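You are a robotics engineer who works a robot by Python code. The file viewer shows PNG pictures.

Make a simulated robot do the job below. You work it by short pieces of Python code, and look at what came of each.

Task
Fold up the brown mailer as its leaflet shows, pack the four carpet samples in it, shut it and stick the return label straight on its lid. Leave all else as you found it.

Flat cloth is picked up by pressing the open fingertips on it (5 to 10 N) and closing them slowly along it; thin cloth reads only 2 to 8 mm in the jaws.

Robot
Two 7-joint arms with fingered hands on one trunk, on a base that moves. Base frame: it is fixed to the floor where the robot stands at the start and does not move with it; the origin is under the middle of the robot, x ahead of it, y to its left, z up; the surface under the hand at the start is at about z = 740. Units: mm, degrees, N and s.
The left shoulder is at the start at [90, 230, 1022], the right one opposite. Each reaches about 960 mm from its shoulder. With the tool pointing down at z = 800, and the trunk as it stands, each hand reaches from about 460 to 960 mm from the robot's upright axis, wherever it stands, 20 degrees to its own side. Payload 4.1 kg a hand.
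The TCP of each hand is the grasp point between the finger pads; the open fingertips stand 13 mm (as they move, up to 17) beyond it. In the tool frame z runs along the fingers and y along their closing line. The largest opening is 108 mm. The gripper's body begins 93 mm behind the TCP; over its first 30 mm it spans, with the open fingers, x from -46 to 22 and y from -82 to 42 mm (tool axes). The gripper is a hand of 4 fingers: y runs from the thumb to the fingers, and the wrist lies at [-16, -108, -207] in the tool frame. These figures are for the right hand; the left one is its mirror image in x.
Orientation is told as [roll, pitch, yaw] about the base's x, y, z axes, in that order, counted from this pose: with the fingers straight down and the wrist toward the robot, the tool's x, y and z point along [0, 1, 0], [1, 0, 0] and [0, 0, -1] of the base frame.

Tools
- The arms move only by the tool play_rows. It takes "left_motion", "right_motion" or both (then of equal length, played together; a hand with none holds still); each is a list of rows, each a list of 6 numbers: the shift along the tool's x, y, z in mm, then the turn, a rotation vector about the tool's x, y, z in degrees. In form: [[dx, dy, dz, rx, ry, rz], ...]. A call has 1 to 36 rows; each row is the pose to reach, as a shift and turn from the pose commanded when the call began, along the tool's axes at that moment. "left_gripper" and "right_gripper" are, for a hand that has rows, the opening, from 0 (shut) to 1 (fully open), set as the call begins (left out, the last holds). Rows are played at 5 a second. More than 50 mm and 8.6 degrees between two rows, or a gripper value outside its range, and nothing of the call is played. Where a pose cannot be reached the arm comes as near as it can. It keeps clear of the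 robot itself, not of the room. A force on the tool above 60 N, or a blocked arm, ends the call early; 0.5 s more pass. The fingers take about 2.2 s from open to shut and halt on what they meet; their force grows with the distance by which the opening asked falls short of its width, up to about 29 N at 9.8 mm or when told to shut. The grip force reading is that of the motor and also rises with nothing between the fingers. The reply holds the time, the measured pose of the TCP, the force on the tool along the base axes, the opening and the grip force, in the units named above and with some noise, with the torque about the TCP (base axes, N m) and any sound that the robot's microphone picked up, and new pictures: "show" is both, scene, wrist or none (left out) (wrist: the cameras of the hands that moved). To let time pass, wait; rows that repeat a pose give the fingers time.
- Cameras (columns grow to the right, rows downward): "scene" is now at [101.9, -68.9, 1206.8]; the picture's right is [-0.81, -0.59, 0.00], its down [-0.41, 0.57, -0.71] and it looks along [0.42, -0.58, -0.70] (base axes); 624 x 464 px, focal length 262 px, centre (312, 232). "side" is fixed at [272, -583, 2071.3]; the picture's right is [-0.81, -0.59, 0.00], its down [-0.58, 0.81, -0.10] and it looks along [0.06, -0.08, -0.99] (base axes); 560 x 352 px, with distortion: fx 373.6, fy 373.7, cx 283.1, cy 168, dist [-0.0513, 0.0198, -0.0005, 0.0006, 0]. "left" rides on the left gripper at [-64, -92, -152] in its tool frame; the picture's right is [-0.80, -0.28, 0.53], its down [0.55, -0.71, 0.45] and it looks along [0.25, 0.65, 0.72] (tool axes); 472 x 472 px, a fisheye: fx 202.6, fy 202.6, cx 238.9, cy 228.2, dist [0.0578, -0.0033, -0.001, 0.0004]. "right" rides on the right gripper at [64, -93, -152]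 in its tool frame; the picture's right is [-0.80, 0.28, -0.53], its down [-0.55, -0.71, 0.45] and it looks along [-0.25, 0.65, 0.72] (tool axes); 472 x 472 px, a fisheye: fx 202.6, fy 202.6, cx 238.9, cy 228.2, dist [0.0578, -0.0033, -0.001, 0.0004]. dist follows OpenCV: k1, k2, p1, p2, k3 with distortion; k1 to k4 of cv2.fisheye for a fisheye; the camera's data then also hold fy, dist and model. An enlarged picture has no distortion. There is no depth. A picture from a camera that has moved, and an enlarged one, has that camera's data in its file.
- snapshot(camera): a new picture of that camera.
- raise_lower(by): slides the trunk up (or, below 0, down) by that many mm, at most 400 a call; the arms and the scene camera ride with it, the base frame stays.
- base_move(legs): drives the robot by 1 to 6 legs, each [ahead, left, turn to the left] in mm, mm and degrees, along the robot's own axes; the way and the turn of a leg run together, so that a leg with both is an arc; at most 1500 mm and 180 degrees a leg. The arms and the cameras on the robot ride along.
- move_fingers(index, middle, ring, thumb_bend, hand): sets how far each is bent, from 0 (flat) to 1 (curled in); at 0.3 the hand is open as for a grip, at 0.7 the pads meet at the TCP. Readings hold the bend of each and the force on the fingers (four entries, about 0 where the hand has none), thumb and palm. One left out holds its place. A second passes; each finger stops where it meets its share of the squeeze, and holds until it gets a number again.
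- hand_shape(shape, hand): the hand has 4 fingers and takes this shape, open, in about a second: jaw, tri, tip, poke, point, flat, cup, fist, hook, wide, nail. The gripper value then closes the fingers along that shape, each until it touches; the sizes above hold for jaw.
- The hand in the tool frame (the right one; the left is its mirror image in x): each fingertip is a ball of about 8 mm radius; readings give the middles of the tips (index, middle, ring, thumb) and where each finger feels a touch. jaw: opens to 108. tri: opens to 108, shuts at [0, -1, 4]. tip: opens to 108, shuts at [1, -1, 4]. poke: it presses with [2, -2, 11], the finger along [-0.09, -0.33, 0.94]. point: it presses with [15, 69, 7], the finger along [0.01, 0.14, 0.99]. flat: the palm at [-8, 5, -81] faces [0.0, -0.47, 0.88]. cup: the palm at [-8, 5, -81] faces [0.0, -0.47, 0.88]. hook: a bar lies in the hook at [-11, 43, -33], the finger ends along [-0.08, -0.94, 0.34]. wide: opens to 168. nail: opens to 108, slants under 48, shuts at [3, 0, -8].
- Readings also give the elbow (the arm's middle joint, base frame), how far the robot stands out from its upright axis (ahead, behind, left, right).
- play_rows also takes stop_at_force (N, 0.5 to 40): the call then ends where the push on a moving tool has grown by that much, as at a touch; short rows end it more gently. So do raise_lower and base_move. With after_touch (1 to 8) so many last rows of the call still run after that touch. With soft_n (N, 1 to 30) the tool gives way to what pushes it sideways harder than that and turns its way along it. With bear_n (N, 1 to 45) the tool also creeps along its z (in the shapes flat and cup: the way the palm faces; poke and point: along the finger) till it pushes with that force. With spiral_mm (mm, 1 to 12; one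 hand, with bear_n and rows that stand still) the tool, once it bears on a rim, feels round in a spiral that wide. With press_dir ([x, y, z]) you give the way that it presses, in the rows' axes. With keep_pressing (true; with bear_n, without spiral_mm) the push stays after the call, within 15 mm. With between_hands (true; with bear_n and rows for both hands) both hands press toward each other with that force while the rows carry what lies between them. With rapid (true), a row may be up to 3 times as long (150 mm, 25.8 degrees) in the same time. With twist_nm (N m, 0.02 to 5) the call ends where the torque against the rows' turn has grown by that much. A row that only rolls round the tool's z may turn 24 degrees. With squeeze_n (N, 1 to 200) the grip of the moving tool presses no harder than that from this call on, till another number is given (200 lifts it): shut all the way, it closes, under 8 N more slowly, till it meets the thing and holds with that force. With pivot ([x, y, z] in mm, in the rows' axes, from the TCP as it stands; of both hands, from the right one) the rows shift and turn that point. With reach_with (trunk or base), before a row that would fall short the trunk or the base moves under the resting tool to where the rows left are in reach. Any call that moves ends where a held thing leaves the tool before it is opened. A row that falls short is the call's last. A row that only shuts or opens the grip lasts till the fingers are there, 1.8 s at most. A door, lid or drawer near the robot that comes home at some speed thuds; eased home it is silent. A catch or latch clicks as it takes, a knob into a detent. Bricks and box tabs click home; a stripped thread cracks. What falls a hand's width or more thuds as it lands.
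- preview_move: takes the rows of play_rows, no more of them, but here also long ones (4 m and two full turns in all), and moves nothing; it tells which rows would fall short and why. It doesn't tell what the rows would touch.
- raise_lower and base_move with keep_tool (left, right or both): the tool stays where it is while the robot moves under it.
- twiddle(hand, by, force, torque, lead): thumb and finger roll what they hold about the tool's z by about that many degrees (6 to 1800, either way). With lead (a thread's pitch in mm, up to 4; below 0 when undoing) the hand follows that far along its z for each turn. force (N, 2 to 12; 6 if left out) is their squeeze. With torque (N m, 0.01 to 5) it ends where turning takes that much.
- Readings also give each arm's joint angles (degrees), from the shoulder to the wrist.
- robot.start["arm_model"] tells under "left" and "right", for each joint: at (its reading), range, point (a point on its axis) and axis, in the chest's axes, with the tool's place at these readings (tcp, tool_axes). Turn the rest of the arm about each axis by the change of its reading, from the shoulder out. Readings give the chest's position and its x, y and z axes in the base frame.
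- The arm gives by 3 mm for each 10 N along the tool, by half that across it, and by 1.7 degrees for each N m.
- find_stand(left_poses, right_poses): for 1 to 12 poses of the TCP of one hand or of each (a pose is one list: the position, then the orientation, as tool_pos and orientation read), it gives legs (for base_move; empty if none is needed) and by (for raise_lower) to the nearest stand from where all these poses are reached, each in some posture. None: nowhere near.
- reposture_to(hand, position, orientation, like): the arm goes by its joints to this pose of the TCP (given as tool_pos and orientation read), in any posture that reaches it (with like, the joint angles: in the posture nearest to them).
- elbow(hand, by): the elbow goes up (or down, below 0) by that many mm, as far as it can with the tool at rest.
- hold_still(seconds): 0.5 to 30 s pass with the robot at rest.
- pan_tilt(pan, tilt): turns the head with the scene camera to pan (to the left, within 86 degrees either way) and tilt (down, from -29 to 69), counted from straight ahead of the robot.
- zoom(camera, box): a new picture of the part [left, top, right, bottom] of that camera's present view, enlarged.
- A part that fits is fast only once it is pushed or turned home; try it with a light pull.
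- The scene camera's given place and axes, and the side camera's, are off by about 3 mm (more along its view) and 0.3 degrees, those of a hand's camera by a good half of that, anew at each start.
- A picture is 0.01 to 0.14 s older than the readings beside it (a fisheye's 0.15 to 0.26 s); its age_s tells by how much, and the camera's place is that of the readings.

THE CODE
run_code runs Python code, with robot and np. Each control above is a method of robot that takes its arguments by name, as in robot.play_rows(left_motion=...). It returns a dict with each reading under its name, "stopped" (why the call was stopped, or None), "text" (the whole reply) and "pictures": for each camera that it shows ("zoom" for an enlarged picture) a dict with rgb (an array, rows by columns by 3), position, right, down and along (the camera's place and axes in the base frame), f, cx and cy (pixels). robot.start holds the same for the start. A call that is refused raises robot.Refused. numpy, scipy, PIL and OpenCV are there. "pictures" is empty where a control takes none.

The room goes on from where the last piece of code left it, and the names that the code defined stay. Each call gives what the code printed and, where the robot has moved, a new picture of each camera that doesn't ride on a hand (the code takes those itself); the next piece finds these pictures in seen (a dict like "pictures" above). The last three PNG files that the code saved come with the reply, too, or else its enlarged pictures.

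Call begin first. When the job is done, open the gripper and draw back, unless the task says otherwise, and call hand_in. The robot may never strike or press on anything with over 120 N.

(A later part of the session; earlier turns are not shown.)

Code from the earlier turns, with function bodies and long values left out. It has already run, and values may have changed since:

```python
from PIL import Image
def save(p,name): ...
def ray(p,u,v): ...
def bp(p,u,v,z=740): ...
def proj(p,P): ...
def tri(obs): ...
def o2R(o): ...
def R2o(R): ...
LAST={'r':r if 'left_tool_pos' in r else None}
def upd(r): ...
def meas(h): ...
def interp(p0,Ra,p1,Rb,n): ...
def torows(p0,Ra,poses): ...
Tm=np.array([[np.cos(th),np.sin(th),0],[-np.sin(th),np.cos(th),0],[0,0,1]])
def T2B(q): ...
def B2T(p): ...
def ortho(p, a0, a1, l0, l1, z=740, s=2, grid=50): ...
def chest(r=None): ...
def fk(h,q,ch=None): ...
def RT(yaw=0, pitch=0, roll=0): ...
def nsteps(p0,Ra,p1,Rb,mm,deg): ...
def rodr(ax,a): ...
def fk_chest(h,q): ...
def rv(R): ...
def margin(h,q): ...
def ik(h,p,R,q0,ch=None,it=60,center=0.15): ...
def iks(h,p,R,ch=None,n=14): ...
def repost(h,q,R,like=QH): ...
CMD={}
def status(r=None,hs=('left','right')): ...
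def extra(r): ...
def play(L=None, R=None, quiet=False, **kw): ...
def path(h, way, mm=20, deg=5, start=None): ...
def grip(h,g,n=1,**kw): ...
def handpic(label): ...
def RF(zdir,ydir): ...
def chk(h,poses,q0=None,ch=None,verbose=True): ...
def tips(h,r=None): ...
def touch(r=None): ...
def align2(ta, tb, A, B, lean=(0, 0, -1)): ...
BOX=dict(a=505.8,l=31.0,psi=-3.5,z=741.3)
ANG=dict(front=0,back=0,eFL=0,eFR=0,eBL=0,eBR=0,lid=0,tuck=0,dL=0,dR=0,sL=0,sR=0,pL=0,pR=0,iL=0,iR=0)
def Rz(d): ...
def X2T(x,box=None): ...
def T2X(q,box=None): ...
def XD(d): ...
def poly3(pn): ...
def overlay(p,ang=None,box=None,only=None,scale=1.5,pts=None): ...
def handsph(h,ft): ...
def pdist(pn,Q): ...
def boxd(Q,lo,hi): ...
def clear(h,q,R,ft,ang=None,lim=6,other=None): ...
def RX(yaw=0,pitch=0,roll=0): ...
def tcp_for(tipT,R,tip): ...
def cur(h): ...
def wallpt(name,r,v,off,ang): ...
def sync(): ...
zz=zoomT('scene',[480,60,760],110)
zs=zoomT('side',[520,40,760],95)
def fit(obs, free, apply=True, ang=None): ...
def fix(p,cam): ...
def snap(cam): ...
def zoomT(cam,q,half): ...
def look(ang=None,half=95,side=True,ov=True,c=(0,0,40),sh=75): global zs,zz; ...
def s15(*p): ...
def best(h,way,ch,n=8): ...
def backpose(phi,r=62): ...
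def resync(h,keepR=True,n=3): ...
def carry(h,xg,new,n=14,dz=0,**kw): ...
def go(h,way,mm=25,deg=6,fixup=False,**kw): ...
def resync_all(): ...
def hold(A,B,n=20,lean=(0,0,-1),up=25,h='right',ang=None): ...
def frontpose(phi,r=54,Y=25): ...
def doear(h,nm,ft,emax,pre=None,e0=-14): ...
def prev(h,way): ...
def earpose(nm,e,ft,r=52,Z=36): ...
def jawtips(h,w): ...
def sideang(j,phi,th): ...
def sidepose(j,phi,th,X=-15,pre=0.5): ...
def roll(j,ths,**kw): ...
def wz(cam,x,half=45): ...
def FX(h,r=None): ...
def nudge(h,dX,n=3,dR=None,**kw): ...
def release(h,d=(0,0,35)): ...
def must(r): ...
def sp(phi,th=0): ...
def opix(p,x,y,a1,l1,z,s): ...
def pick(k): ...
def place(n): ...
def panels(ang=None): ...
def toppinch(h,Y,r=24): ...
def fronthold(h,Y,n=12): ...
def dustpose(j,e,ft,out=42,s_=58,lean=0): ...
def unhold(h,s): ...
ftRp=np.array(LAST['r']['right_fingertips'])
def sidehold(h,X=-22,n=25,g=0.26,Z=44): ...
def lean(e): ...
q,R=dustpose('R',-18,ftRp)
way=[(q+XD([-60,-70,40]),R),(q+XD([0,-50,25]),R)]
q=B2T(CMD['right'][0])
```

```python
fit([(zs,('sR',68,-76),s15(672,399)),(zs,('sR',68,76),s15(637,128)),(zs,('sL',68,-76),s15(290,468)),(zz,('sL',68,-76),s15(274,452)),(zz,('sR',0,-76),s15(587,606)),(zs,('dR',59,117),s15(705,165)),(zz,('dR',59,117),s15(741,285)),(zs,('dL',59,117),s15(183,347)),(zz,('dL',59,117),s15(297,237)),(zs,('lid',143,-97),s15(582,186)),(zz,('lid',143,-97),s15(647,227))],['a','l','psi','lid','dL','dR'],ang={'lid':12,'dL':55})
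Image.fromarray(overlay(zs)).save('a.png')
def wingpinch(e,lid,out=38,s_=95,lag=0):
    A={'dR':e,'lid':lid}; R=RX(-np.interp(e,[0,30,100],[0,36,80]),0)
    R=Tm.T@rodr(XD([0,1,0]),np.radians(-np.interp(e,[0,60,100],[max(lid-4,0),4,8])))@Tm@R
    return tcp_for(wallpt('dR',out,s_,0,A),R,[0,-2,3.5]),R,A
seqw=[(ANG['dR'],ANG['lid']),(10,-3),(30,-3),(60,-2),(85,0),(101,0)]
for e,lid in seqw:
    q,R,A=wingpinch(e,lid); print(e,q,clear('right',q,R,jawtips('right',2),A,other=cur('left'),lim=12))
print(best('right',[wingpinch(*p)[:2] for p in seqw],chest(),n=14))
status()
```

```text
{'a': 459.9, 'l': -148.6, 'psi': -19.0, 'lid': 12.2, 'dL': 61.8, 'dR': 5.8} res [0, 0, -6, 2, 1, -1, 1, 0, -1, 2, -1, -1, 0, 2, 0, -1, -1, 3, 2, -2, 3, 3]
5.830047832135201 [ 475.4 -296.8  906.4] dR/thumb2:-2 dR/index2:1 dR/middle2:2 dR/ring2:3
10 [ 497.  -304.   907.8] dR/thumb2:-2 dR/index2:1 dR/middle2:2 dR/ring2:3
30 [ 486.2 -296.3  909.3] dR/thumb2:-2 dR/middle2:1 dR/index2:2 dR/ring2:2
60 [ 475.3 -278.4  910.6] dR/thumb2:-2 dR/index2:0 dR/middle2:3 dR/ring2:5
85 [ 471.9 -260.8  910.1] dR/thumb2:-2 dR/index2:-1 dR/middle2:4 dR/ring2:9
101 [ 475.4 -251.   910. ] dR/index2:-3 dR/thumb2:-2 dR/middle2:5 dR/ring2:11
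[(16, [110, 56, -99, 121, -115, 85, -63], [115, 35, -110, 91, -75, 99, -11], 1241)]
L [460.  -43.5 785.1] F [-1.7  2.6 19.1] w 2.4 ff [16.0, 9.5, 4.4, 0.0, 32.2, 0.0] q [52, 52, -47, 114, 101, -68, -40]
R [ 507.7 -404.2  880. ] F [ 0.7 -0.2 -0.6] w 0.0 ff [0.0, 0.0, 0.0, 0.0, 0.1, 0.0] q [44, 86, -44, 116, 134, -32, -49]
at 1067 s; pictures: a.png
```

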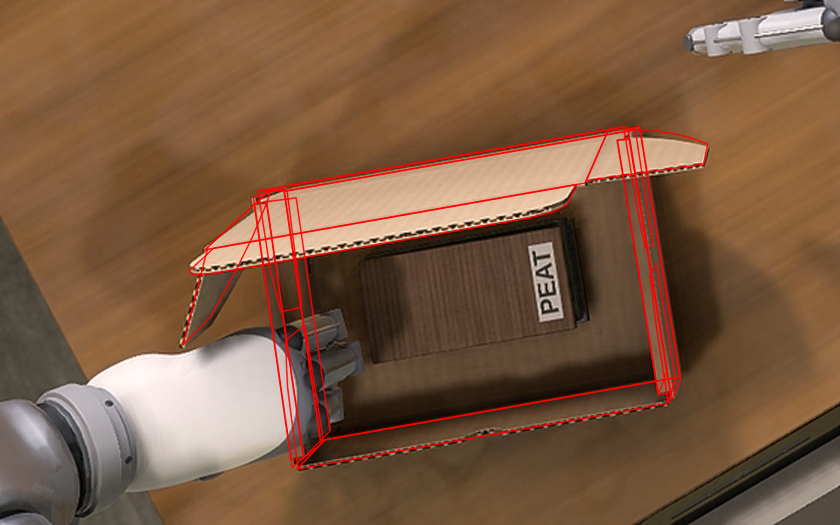

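```python
must(go('right',([480,-450,1000],RT(45,-10)),quiet=True)); must(go('right',([480,-450,1130],RT(30)),quiet=True))
upd(robot.hand_shape(shape='jaw',hand='right')); grip('right',0.35,2,quiet=True)
r=repost('right',[500,-430,1130],RT(-15),like=[115,70,-100,115,-105,85,-70])
CMD['left']=meas('left')
for i in range(5):
    r=nudge('left',[0,0,3],n=3)
    if FX('left')[2]<3: break
resync('left')
carry('left',None,dict(a=478,l=-150,psi=-6),n=14,dz=1.5)
CMD['left']=meas('left'); r=play(L=[CMD['left']]*10,bear_n=20,keep_pressing=True)
BOX['psi']+=4
look(half=140,sh=70,c=(20,0,100))
```

```text
ik [ 111.   82.  -77.  100.  -92.   88. -123.] 0.0
right None [ 500.5 -429.5 1131.7] [114.0, 82.5, -80.7, 100.7, -91.2, 87.0, -122.3] chest 1056.8
[0, 0, 3] w 2.0 F [-0.8  0.1 13.1] ff [16.2, 9.8, 4.5, 0.0, 30.8, 0.0] mid [-23.1  94.8  40.7] th [-36.  112.5  39.4]
  !! off target left [ 0.1  0.6 -5.5]
[0, 0, 3] w 2.1 F [ 0.3 -0.6  8.9] ff [16.3, 9.7, 4.6, 0.0, 30.1, 0.0] mid [-23.2  94.9  40.9] th [-36.1 112.7  39.6]
  !! off target left [-0.3  0.5 -8.2]
[0, 0, 3] w 2.1 F [-0.4  0.5  2.2] ff [16.1, 8.5, 3.4, 0.0, 28.6, 0.0] mid [-23.5  94.8  41.1] th [-36.4 112.5  39.9]
L [453.2 -44.9 785.3] F [0.7 0.4 2.1] w 1.9 ff [15.9, 7.5, 2.9, 0.0, 26.9, 0.0] q [49, 54, -47, 121, 90, -62, -23]
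L [454.5 -47.3 785.6] F [-0.6  3.4 19.5] w 2.5 ff [16.8, 8.6, 4.4, 0.0, 33.1, 0.0] q [49, 54, -47, 121, 90, -61, -23]
at 1089 s; pictures: scene, side, a.png, b.png
```

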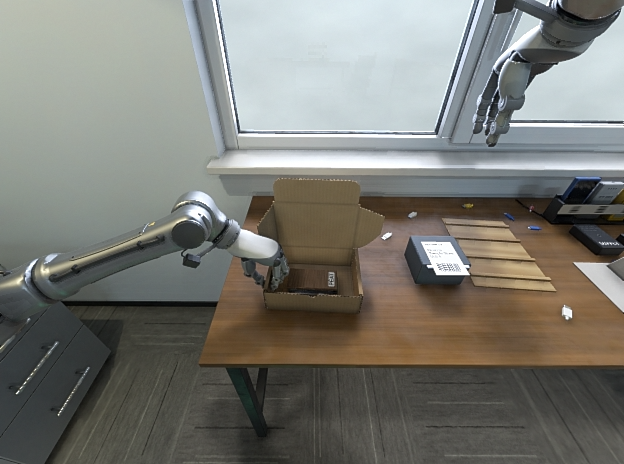

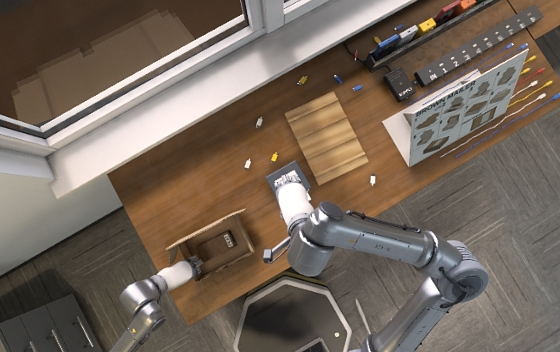

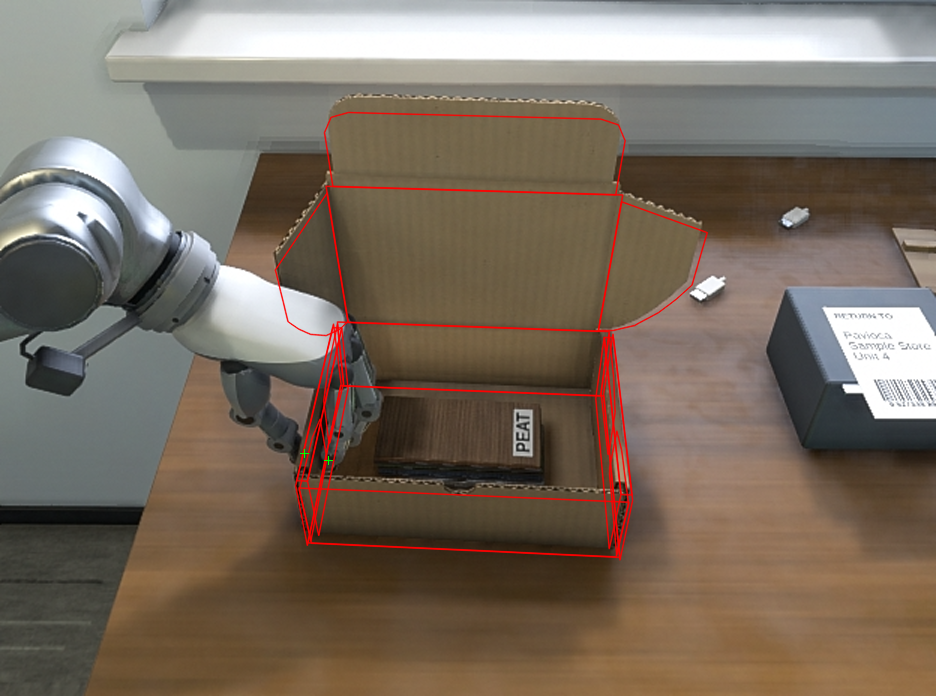

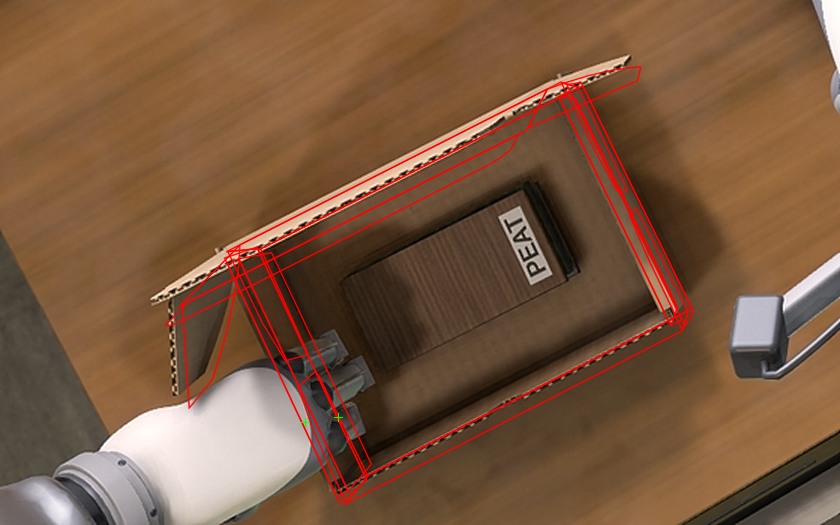

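```python
fit([(zs,('sR',68,-76),s15(678,317)),(zs,('sR',68,76),s15(560,76)),(zs,('sL',68,-76),s15(333,492)),(zs,('sL',68,76),s15(220,249)),(zz,('sR',68,-76),s15(627,487)),(zz,('sR',0,-76),s15(618,547)),(zs,('dR',59,117),s15(630,58)),(zz,('dR',59,117),s15(701,222)),(zs,('dL',59,117),s15(175,395)),(zz,('dL',59,117),s15(275,256)),(zz,('lid',143,-97),s15(618,181))],['a','l','psi','lid','dL','dR'])
seqw=[(ANG['dR'],ANG['lid']),(12,-3),(30,-3),(60,-2),(85,0),(101,0)]
q,R,A=wingpinch(*seqw[0]); print(clear('right',q,R,jawtips('right',38)),'|',clear('right',q+[0,0,60],R,jawtips('right',38)))
assert prev('right',[(q+XD([0,-20,110]),R),(q+[0,0,55],R)]+[wingpinch(*p)[:2] for p in seqw])
must(go('right',[(q+XD([0,-20,110]),R),(q+[0,0,55],R)],fixup=True,quiet=True)); must(go('right',(q,R),mm=10,stop_at_force=4))
must(grip('right',0.0,5,squeeze_n=25)); print(touch())
look(half=140,sh=70,c=(20,0,100))
```

```text
{'a': 484.7, 'l': -149.4, 'psi': -1.8, 'lid': 10.4, 'dL': 60.3, 'dR': 4.7} res [0, -1, -1, -1, 0, 1, -2, 0, 2, 2, 0, 2, -3, 2, 1, -1, 0, -2, 0, 1, 1, 2]
 | 
every row is in reach
R [ 547.4 -283.6  909.7] F [-0.7 -1.1  0. ] w 38.7 ff [0.0, 0.0, 0.1, 0.0, 0.1, 0.1] q [98, 60, -86, 111, -119, 74, -93]
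R [ 547.8 -283.9  908.6] F [ 0.9 -1.5  0.7] w 0.0 ff [15.3, 9.1, 2.5, 0.0, 25.7, 0.0] q [98, 60, -86, 111, -119, 74, -93]
{'left': [[-8.1, 0.1, 3.0], [10.5, 1.7, 3.0], [26.9, 2.9, 0.4], [-0.7, -8.3, 2.9]], 'right': [[10.1, -3.7, 4.1], [-7.0, -3.8, 3.7], [-24.2, -3.0, 0.1], [1.2, -5.7, 3.0]]}
at 1100 s; pictures: scene, side, a.png, b.png
```

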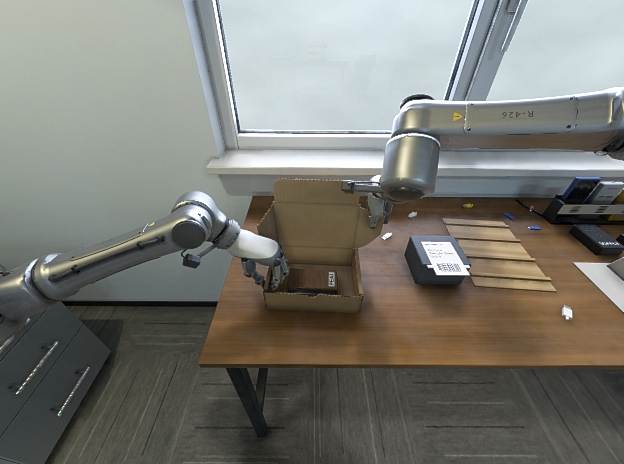

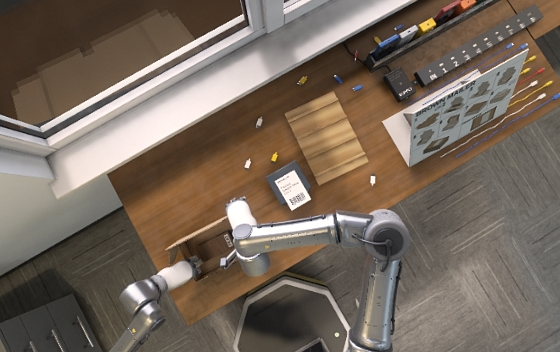

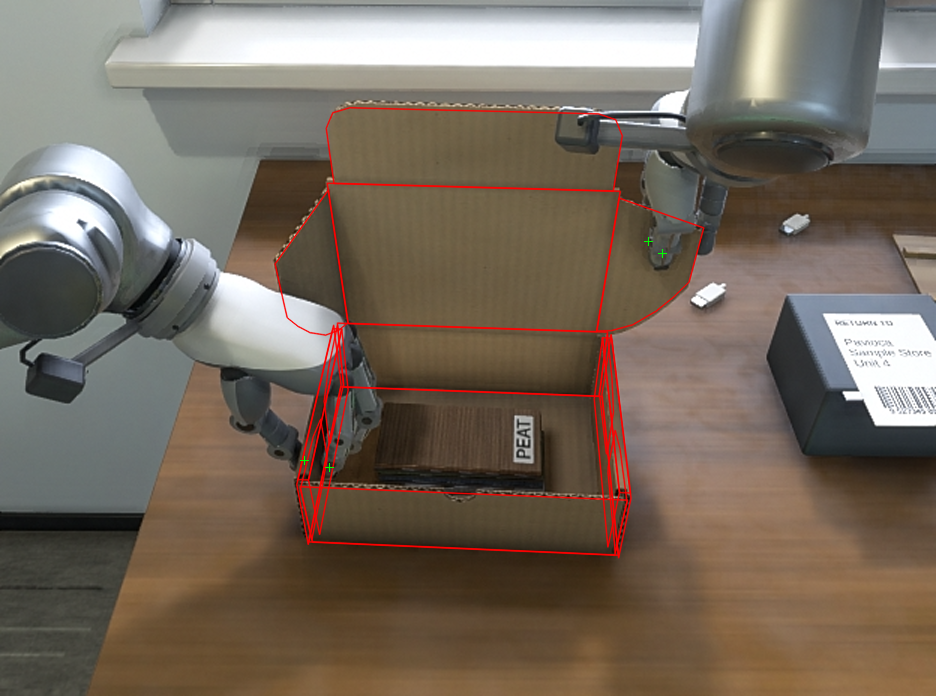

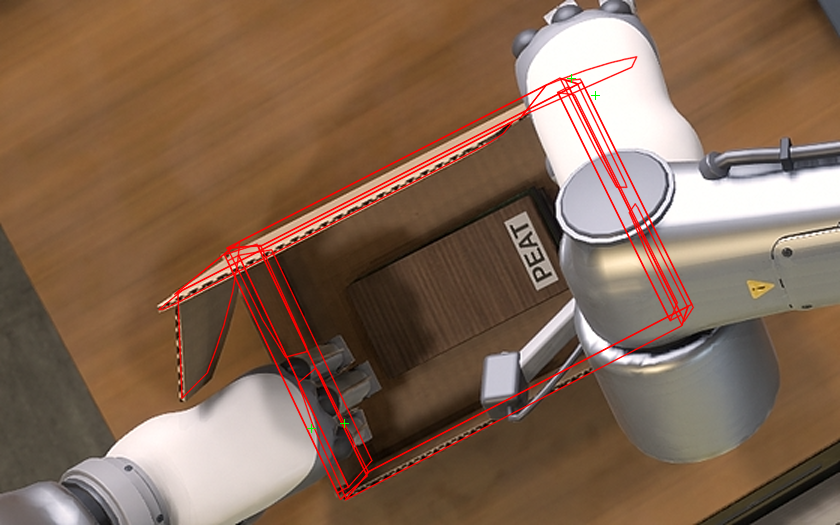

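```python
for p_ in [(12,-5),(22,-5),(35,-5),(48,-4),(60,-3)]:
    r=go('right',wingpinch(*p_)[:2],mm=3,deg=3,stop_at_force=9,quiet=True); print(p_,FX('right'),r['right_finger forces'],FX('left'))
    if r['stopped']: break
look({'dR':60,'lid':-3},half=140,sh=70,c=(20,0,100))
```

```text
(12, -5) [-1.9  1.1  1. ] [12.0, 9.8, 3.6, 0.0, 26.2, 0.0] [-1.3  1.8 19.2]
(22, -5) [-2.1  2.  -1.6] [10.7, 10.9, 6.2, 0.0, 26.6, 0.1] [-1.   1.6 19.6]
(35, -5) [-1.7 -1.8 -0.4] [11.6, 11.0, 6.8, 0.0, 27.0, 0.0] [-0.4  2.3 18.7]
(48, -4) [-0.6 -2.9 -0.3] [14.0, 9.1, 4.8, 0.0, 24.6, 0.0] [-1.2  3.7 19.2]
(60, -3) [-1.  -3.6  0.3] [15.1, 7.4, 5.2, 0.0, 23.0, 0.1] [-1.2  4.6 19.1]
at 1108 s; pictures: scene, side, a.png, b.png
```

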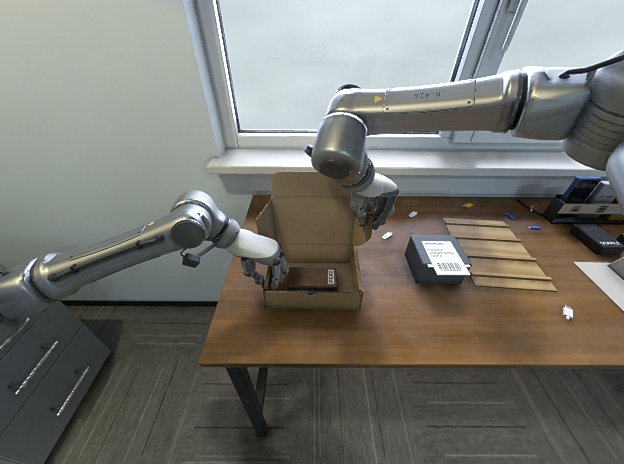

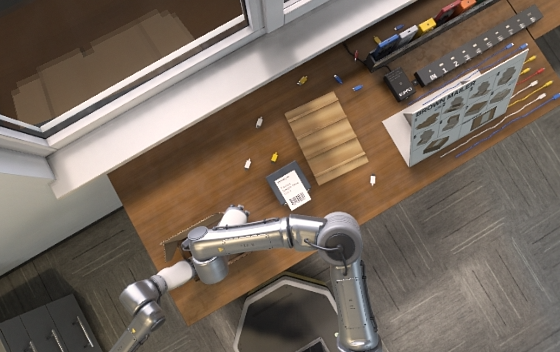

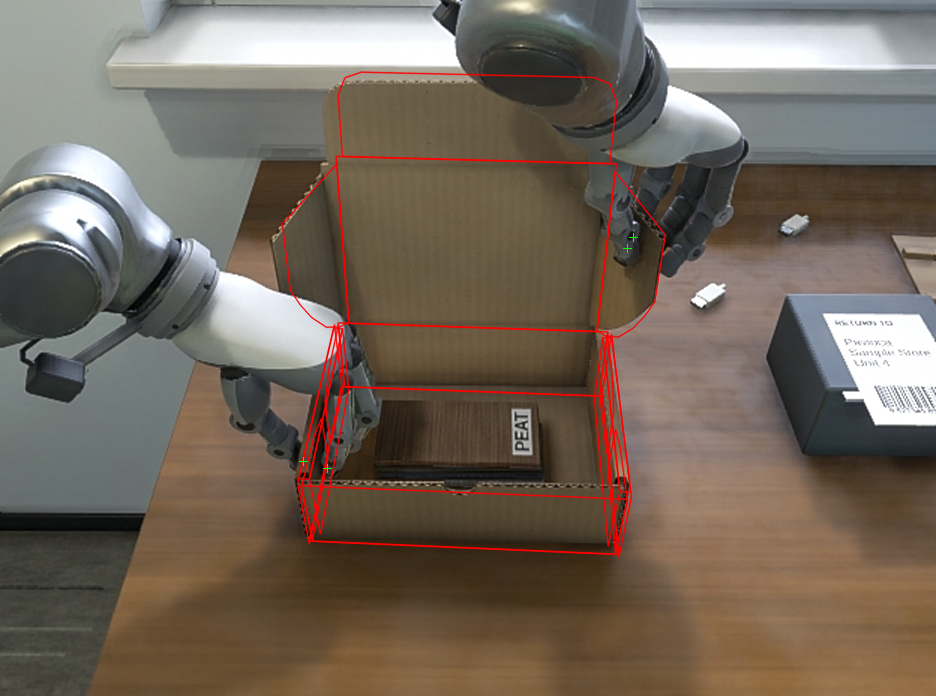

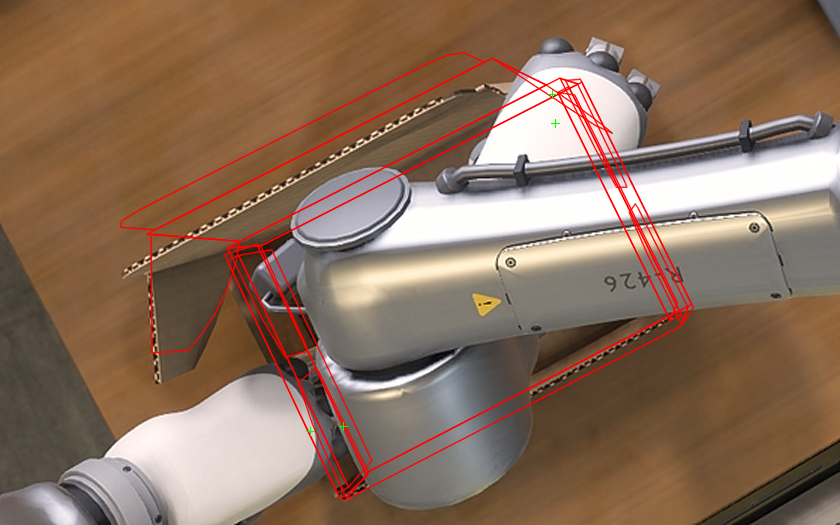

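```python
status()
print(BOX, ANG)
import inspect
look(dict(ANG, lid=3, dR=58))
```

```text
L [453.2 -45.9 784.8] F [-1.1  4.6 19.1] w 2.4 ff [17.1, 7.9, 3.8, 0.0, 33.3, 0.0] q [49, 54, -47, 121, 90, -61, -22]
R [ 539.7 -266.2  913.9] F [-1.1 -3.6  0.3] w 0.0 ff [15.1, 7.4, 5.2, 0.0, 23.0, 0.1] q [103, 45, -89, 96, -105, 102, -53]
{'a': np.float64(484.6852558940636), 'l': np.float64(-149.38125456913554), 'psi': np.float64(-1.8307644294942809), 'z': 741.3} {'front': 87, 'back': 86, 'eFL': 90, 'eFR': 90, 'eBL': 90, 'eBR': 90, 'lid': np.float64(10.434128917980138), 'tuck': 0, 'dL': np.float64(60.308954264269005), 'dR': np.float64(4.6595318525255385), 'sL': 90, 'sR': 90, 'pL': 90.0, 'pR': 90.0, 'iL': 90.0, 'iR': 90.0}
at 1108 s; pictures: a.png, b.png
```

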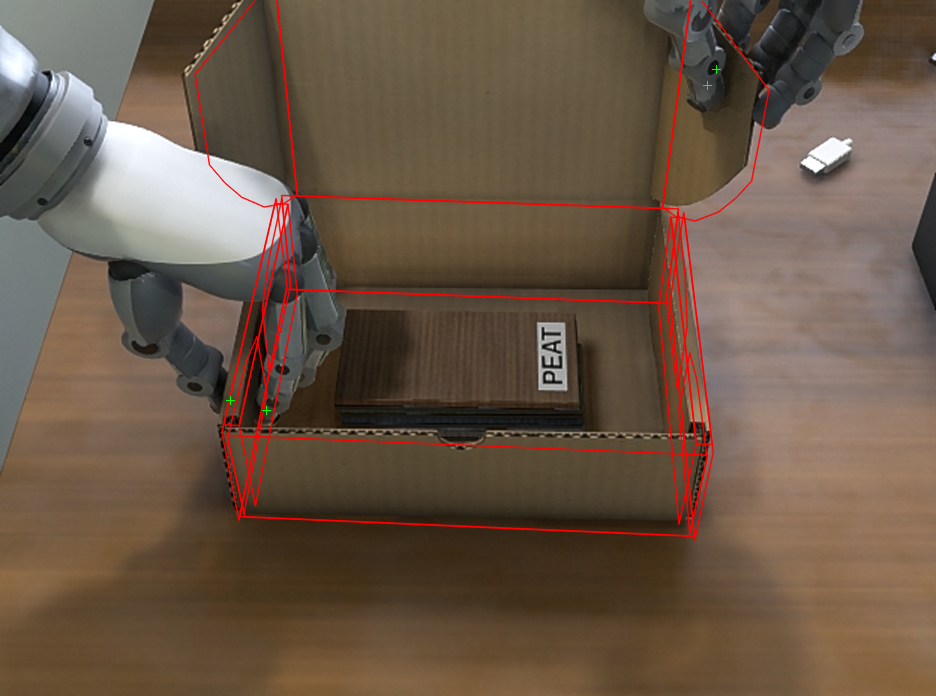

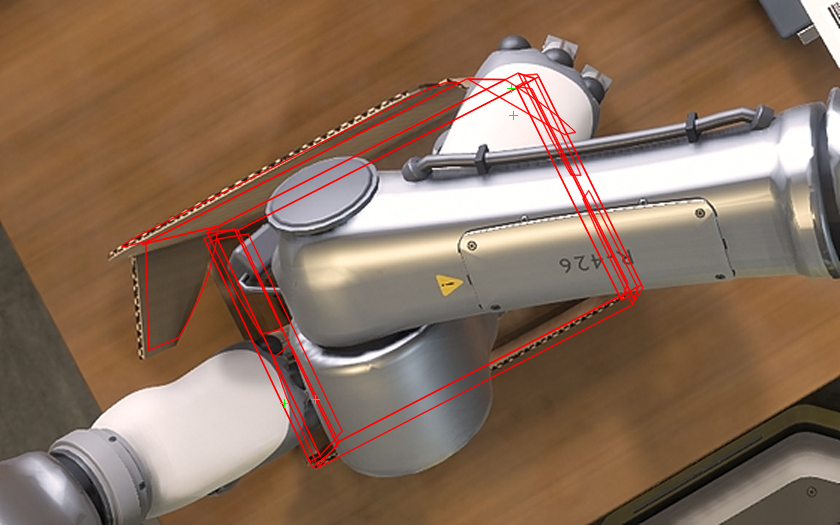

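```python
fit([(zz,('front',0,105.5),s15(241,515)),(zz,('front',0,-105.5),s15(692,520)),(zz,('front',68,105.5),s15(224,428)),(zz,('front',68,-105.5),s15(706,434)),(zz,('lid',0,-97),s15(655,203))],['a','l','psi'])
ANG['lid']=3
q,R,A=wingpinch(85,1)
print(B2T(CMD['right'][0]),q, clear('right',q,R,LAST['r']['right_fingertips'],A,other=cur('left')))
if prev('right',[(q,R)]):
    go('right',(q,R),mm=3,deg=3,stop_at_force=9)
look(dict(ANG, lid=1, dR=82),half=110,c=(20,0,90))
```

```text
{'a': 489.9, 'l': -147.5, 'psi': -0.3} res [3, -2, -3, 0, 2, 2, 0, 4, -1, -4]
[ 539.5 -268.8  911. ] [ 535.6 -249.9  909.5] dR/index2:-8 dR/middle2:-2 dR/thumb2:0 dR/ring2:2 dR/index1:6
every row is in reach
R [ 538.  -247.5  912.1] F [ 1.  -5.8  2.8] w 0.0 ff [20.0, 8.2, 2.7, 0.1, 24.5, 0.1] q [107, 39, -96, 90, -97, 102, -38]
at 1110 s; pictures: scene, side, a.png, b.png
```

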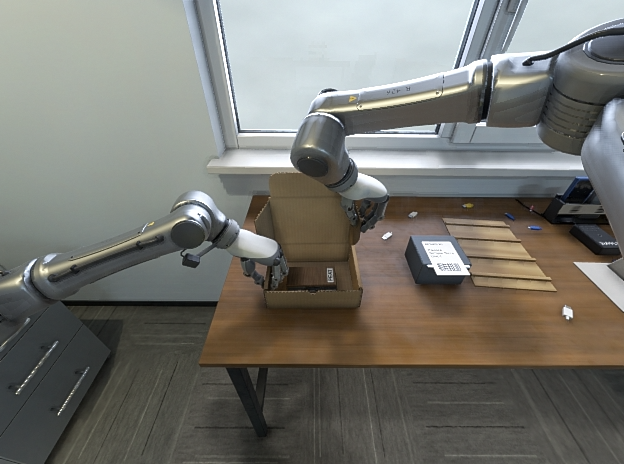

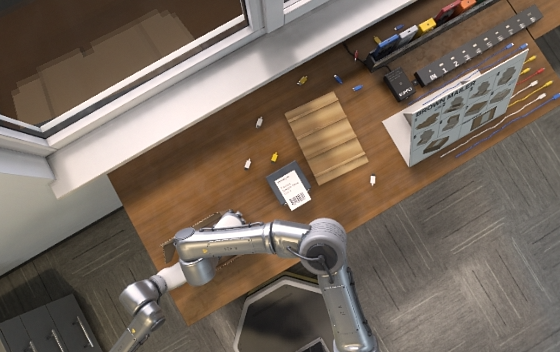

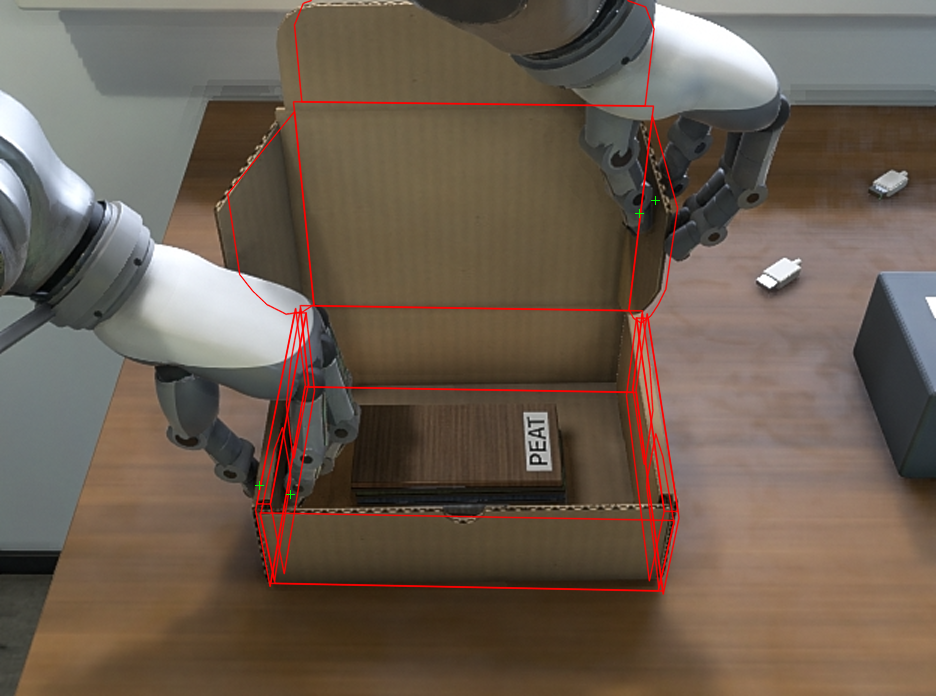

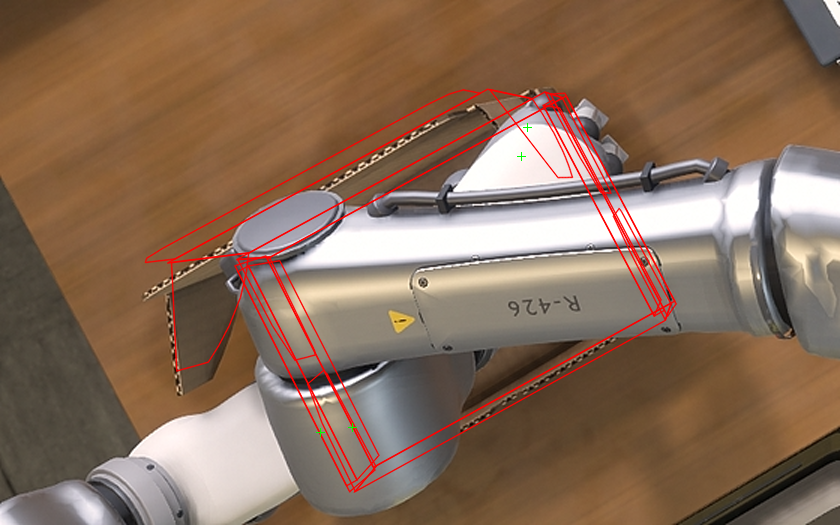

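```python
fit([(zz,('front',0,105.5),s15(272,581)),(zz,('front',0,-105.5),s15(663,580)),(zz,('front',68,105.5),s15(256,507)),(zz,('front',68,-105.5),s15(675,506)),(zz,('lid',143,97),s15(281,108)),(zz,('dL',59,117),s15(218,209)),(zs,('dL',59,117),s15(180,394)),(zs,('tuck',45,92.5),s15(143,298))],['a','l','psi','lid','dL'])
q,R,A=wingpinch(102,ANG['lid']-2)
print(B2T(CMD['right'][0]),q, clear('right',q,R,LAST['r']['right_fingertips'],A,other=cur('left')))
if prev('right',[(q,R)]):
    go('right',(q,R),mm=2.5,deg=3,stop_at_force=9)
look(dict(ANG, dR=100),half=110,c=(20,0,90))
```

```text
{'a': 494.2, 'l': -144.3, 'psi': 1.9, 'lid': 5.8, 'dL': 60.1} res [2, 1, -5, -2, 2, 3, -2, 0, -1, 3, -1, 2, 0, -3, 3, -3]
[ 535.6 -249.9  909.5] [ 539.1 -234.   907.8] dR/index2:-7 dR/thumb2:-1 dR/middle2:-1 dR/ring2:4 dR/index1:6
every row is in reach
R [ 540.  -232.4  909.8] F [ 0.6 -7.4  3.2] w 0.0 ff [22.3, 7.5, 1.4, 0.0, 23.2, 0.1] q [109, 36, -99, 86, -92, 101, -31]
at 1112 s; pictures: scene, side, a.png, b.png
```

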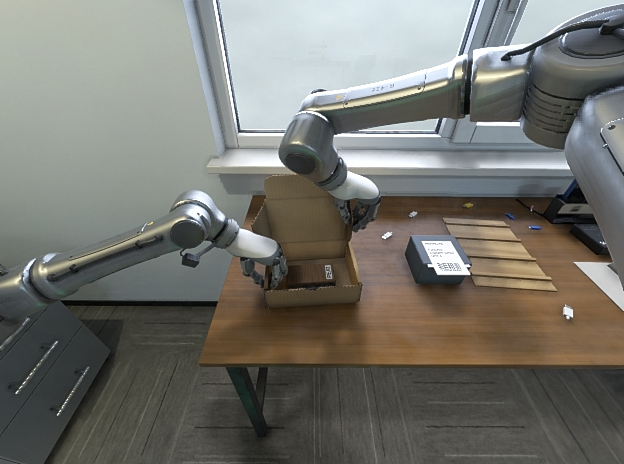

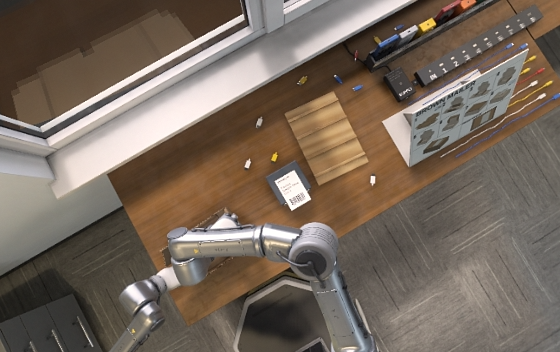

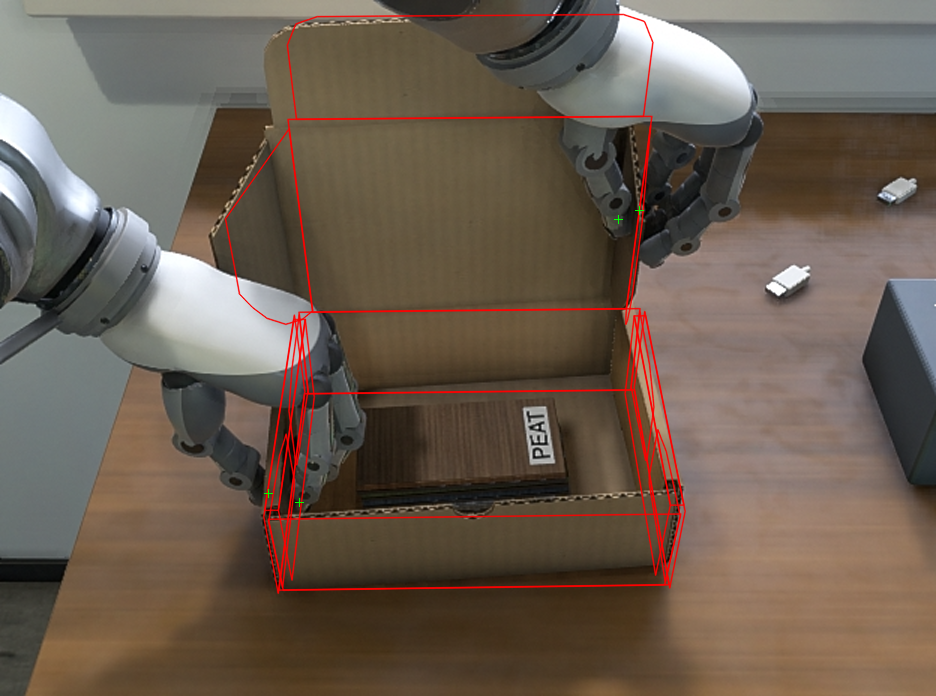

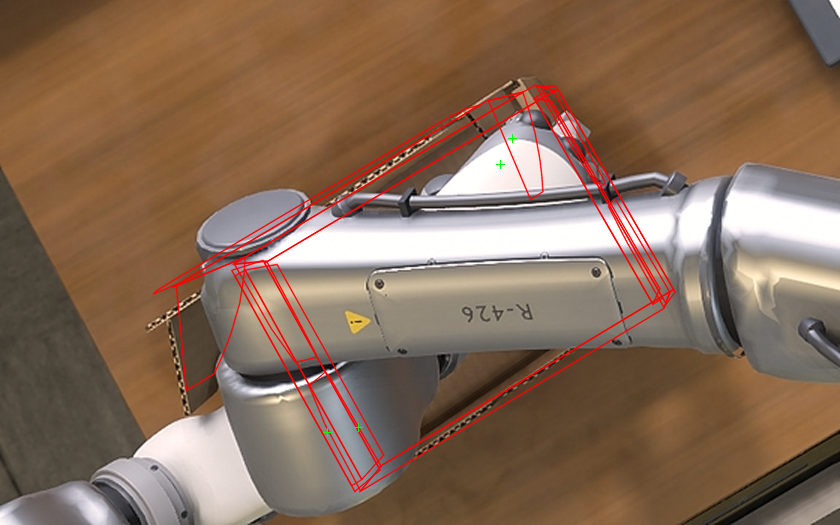

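```python
fit([(zz,('front',0,105.5),s15(280,590)),(zz,('front',0,-105.5),s15(668,564)),(zz,('front',68,105.5),s15(265,515)),(zz,('front',68,-105.5),s15(681,488)),(zz,('lid',143,97),s15(268,129)),(zz,('dL',59,117),s15(212,236)),(zs,('dL',59,117),s15(186,413)),(zs,('tuck',45,92.5),s15(147,328))],['a','l','psi','lid','dL'])
p,R=CMD['right']
pin=B2T(p)+Tm@R@np.array([0,-2,3.5])
o,u,v,n,_=panels()['lid']; x=T2X(pin)-(o-97*np.array([0,1,0]))
print('pinch in lid frame: s',x@u,'out',x@n,'Y',x[1],'angle',np.degrees(np.arctan2(x@n,-x[1])))
for dy in (-10,-20):
    R2=Tm.T@rodr(XD(u),np.radians(dy))@Tm@R; q2=tcp_for(pin,R2,[0,-2,3.5])
    print(dy,clear('right',q2,R2,LAST['r']['right_fingertips'],{'dR':95},lim=10,other=cur('left'))); prev('right',[(q2,R2)])
```

```text
{'a': 501.1, 'l': -139.0, 'psi': 6.1, 'lid': 9.8, 'dL': 59.5} res [2, 0, -5, -2, 3, 3, -3, 2, 0, 1, -1, 1, 1, -2, 2, -2]
pinch in lid frame: s 99.8108217877588 out 40.83068928814089 Y 0.5096572407039304 angle 90.7151408161641
-10 dR/thumb2:-4 dR/middle2:-2 dR/index2:0 dR/ring2:1
every row is in reach
-20 dR/thumb2:-4 dR/middle2:-3 dR/ring2:0 dR/index2:2
every row is in reach
at 1112 s; pictures: scene, side
```

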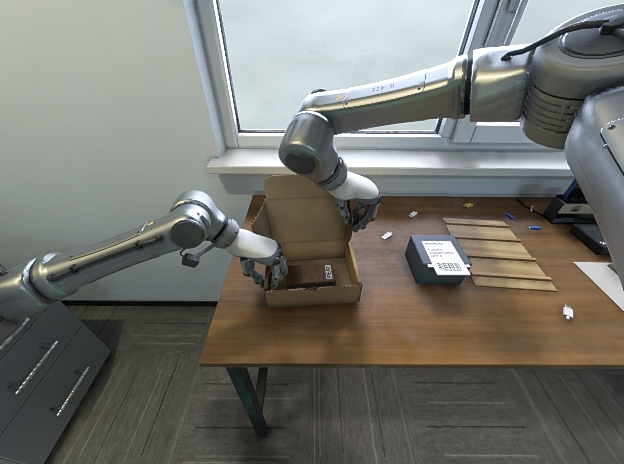

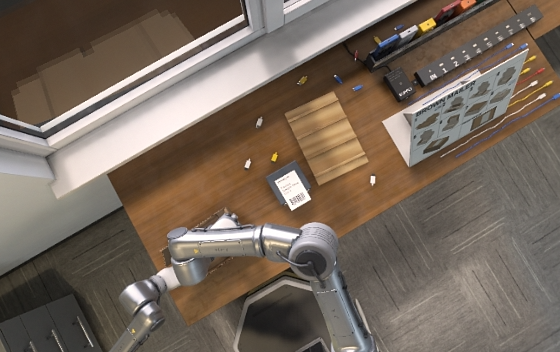

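```python
for dy in (-10,-20):
    R2=Tm.T@rodr(XD(u),np.radians(dy))@Tm@R; q2=tcp_for(pin,R2,[0,-2,3.5])
    r=go('right',[(q2,R2)]*3,mm=3,deg=3,stop_at_force=9); print(FX('right'))
look(dict(ANG, dR=92),half=110,c=(20,0,90))
```

```text
R [ 540.  -232.3  909.6] F [ 1.7 -2.9 -0.7] w 0.0 ff [17.6, 7.1, 2.8, 0.0, 23.7, 0.0] q [111, 34, -103, 82, -86, 101, -26]
[ 1.5 -3.4  0.2]
R [ 539.5 -232.1  909.6] F [ 1.6 -1.7 -1.1] w 0.0 ff [14.7, 7.8, 4.2, 0.1, 23.6, 0.0] q [112, 32, -106, 78, -79, 101, -20]
[ 0.8 -1.7 -0.8]
at 1115 s; pictures: scene, side, a.png, b.png
```

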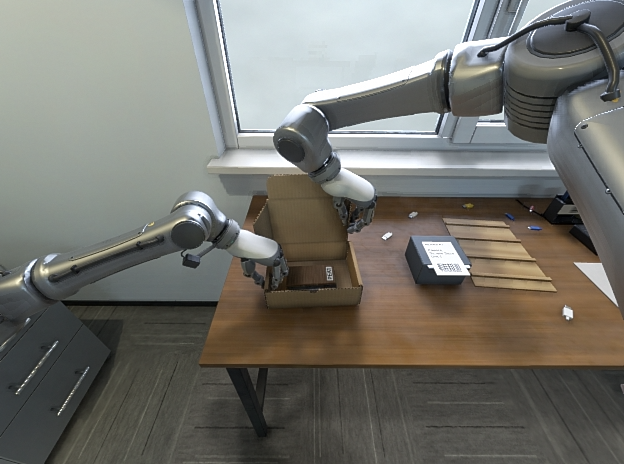

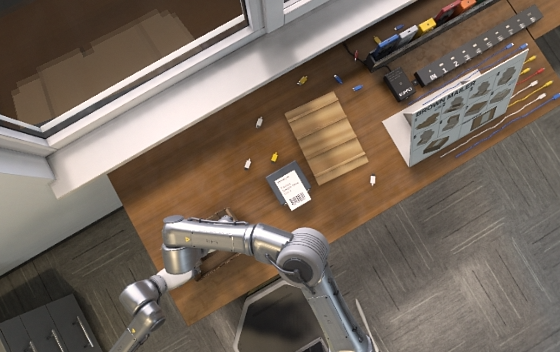

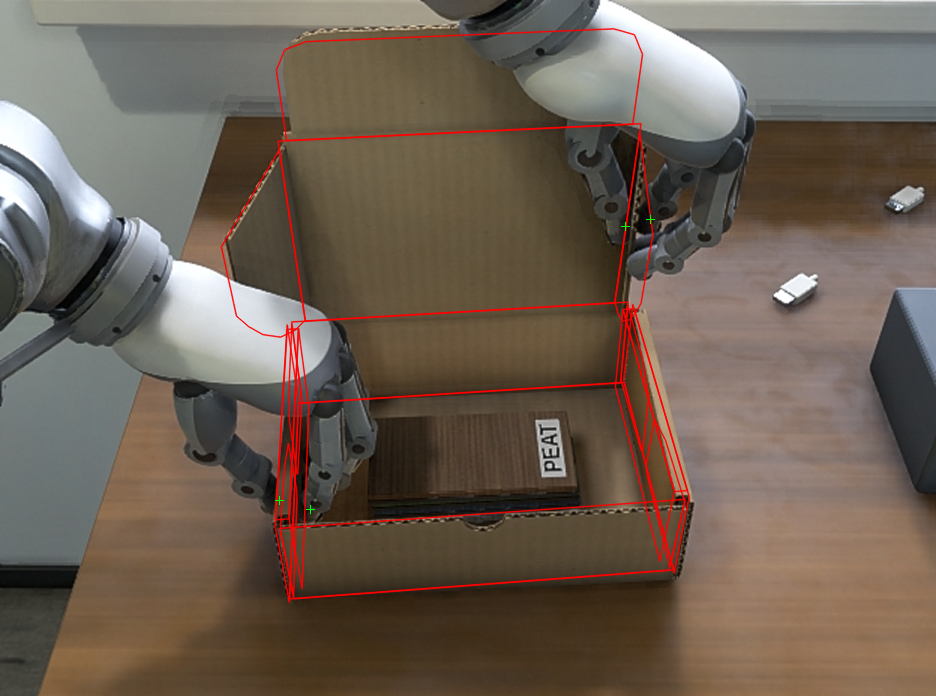

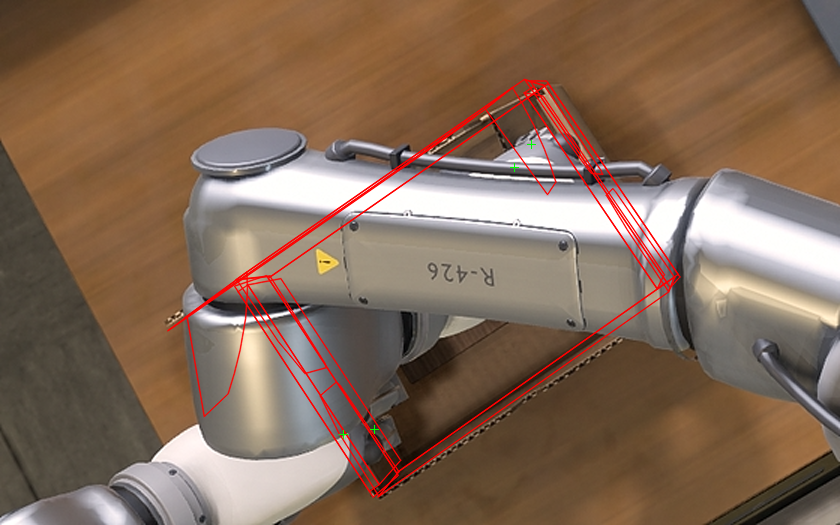

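```python
fit([(zz,('front',0,105.5),s15(291,597)),(zz,('front',0,-105.5),s15(677,579)),(zz,('front',68,105.5),s15(276,525)),(zz,('front',68,-105.5),s15(690,505)),(zz,('lid',143,97),s15(284,134)),(zz,('dL',59,117),s15(226,238)),(zs,('lid',143,-97),s15(538,92)),(zs,('tuck',45,92.5),s15(166,324))],['a','l','psi','lid','dL'])
def pinang(h='right',j='R'):
    p,R=meas(h); pin=B2T(p)+Tm@R@np.array([0,-2,3.5]); s=-1 if j=='R' else 1
    o,u,v,n,_=panels()['lid']; x=T2X(pin)-(o+s*97*np.array([0,1,0]))
    print('pinch in lid frame: s',round(x@u,1),'out',round(x@n,1),'Y',round(x[1],1),'angle',round(np.degrees(np.arctan2(x@n,s*x[1])),1))
pinang()
def rotabout(h,oX,dX,deg,extra=0):
    p,R=CMD[h]; Q=rodr(XD(dX),np.radians(deg)); o=X2T(oX)
    return o+Q@(B2T(p)-o), Tm.T@rodr(XD(dX),np.radians(deg+extra))@Tm@R
o,u,v,n,_=panels()['lid']
q2,R2=rotabout('right',o-[0,97,0],u,-5,-2)
print(clear('right',q2,R2,LAST['r']['right_fingertips'],{'dR':103},lim=10,other=cur('left')))
if prev('right',[(q2,R2)]):
    r=go('right',[(q2,R2)]*3,mm=2,deg=2,stop_at_force=9); print(FX('right'))
pinang()
look(dict(ANG, dR=103),half=110,c=(20,0,90))
```

```text
{'a': 499.2, 'l': -144.7, 'psi': 3.0, 'lid': 9.8, 'dL': 54.5} res [4, -3, -2, 2, 4, -2, 0, 4, 7, 2, 0, -1, -22, 13, 9, -5]
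pinch in lid frame: s 100.8 out 32.2 Y 9.6 angle 106.6
tuck/palm:4 dR/middle2:-9 dR/index2:-7 dR/ring2:-6 dR/thumb2:3 dR/index1:7
every row is in reach
R [ 540.2 -227.6  909.5] F [-0.1 -2.9  0.8] w 0.0 ff [15.2, 7.5, 3.3, 0.0, 22.8, 0.0] q [111, 31, -106, 74, -76, 103, -16]
[ 0.5 -2.2  0.4]
pinch in lid frame: s 100.6 out 31.0 Y 14.0 angle 114.4
at 1117 s; pictures: scene, side, a.png, b.png
```

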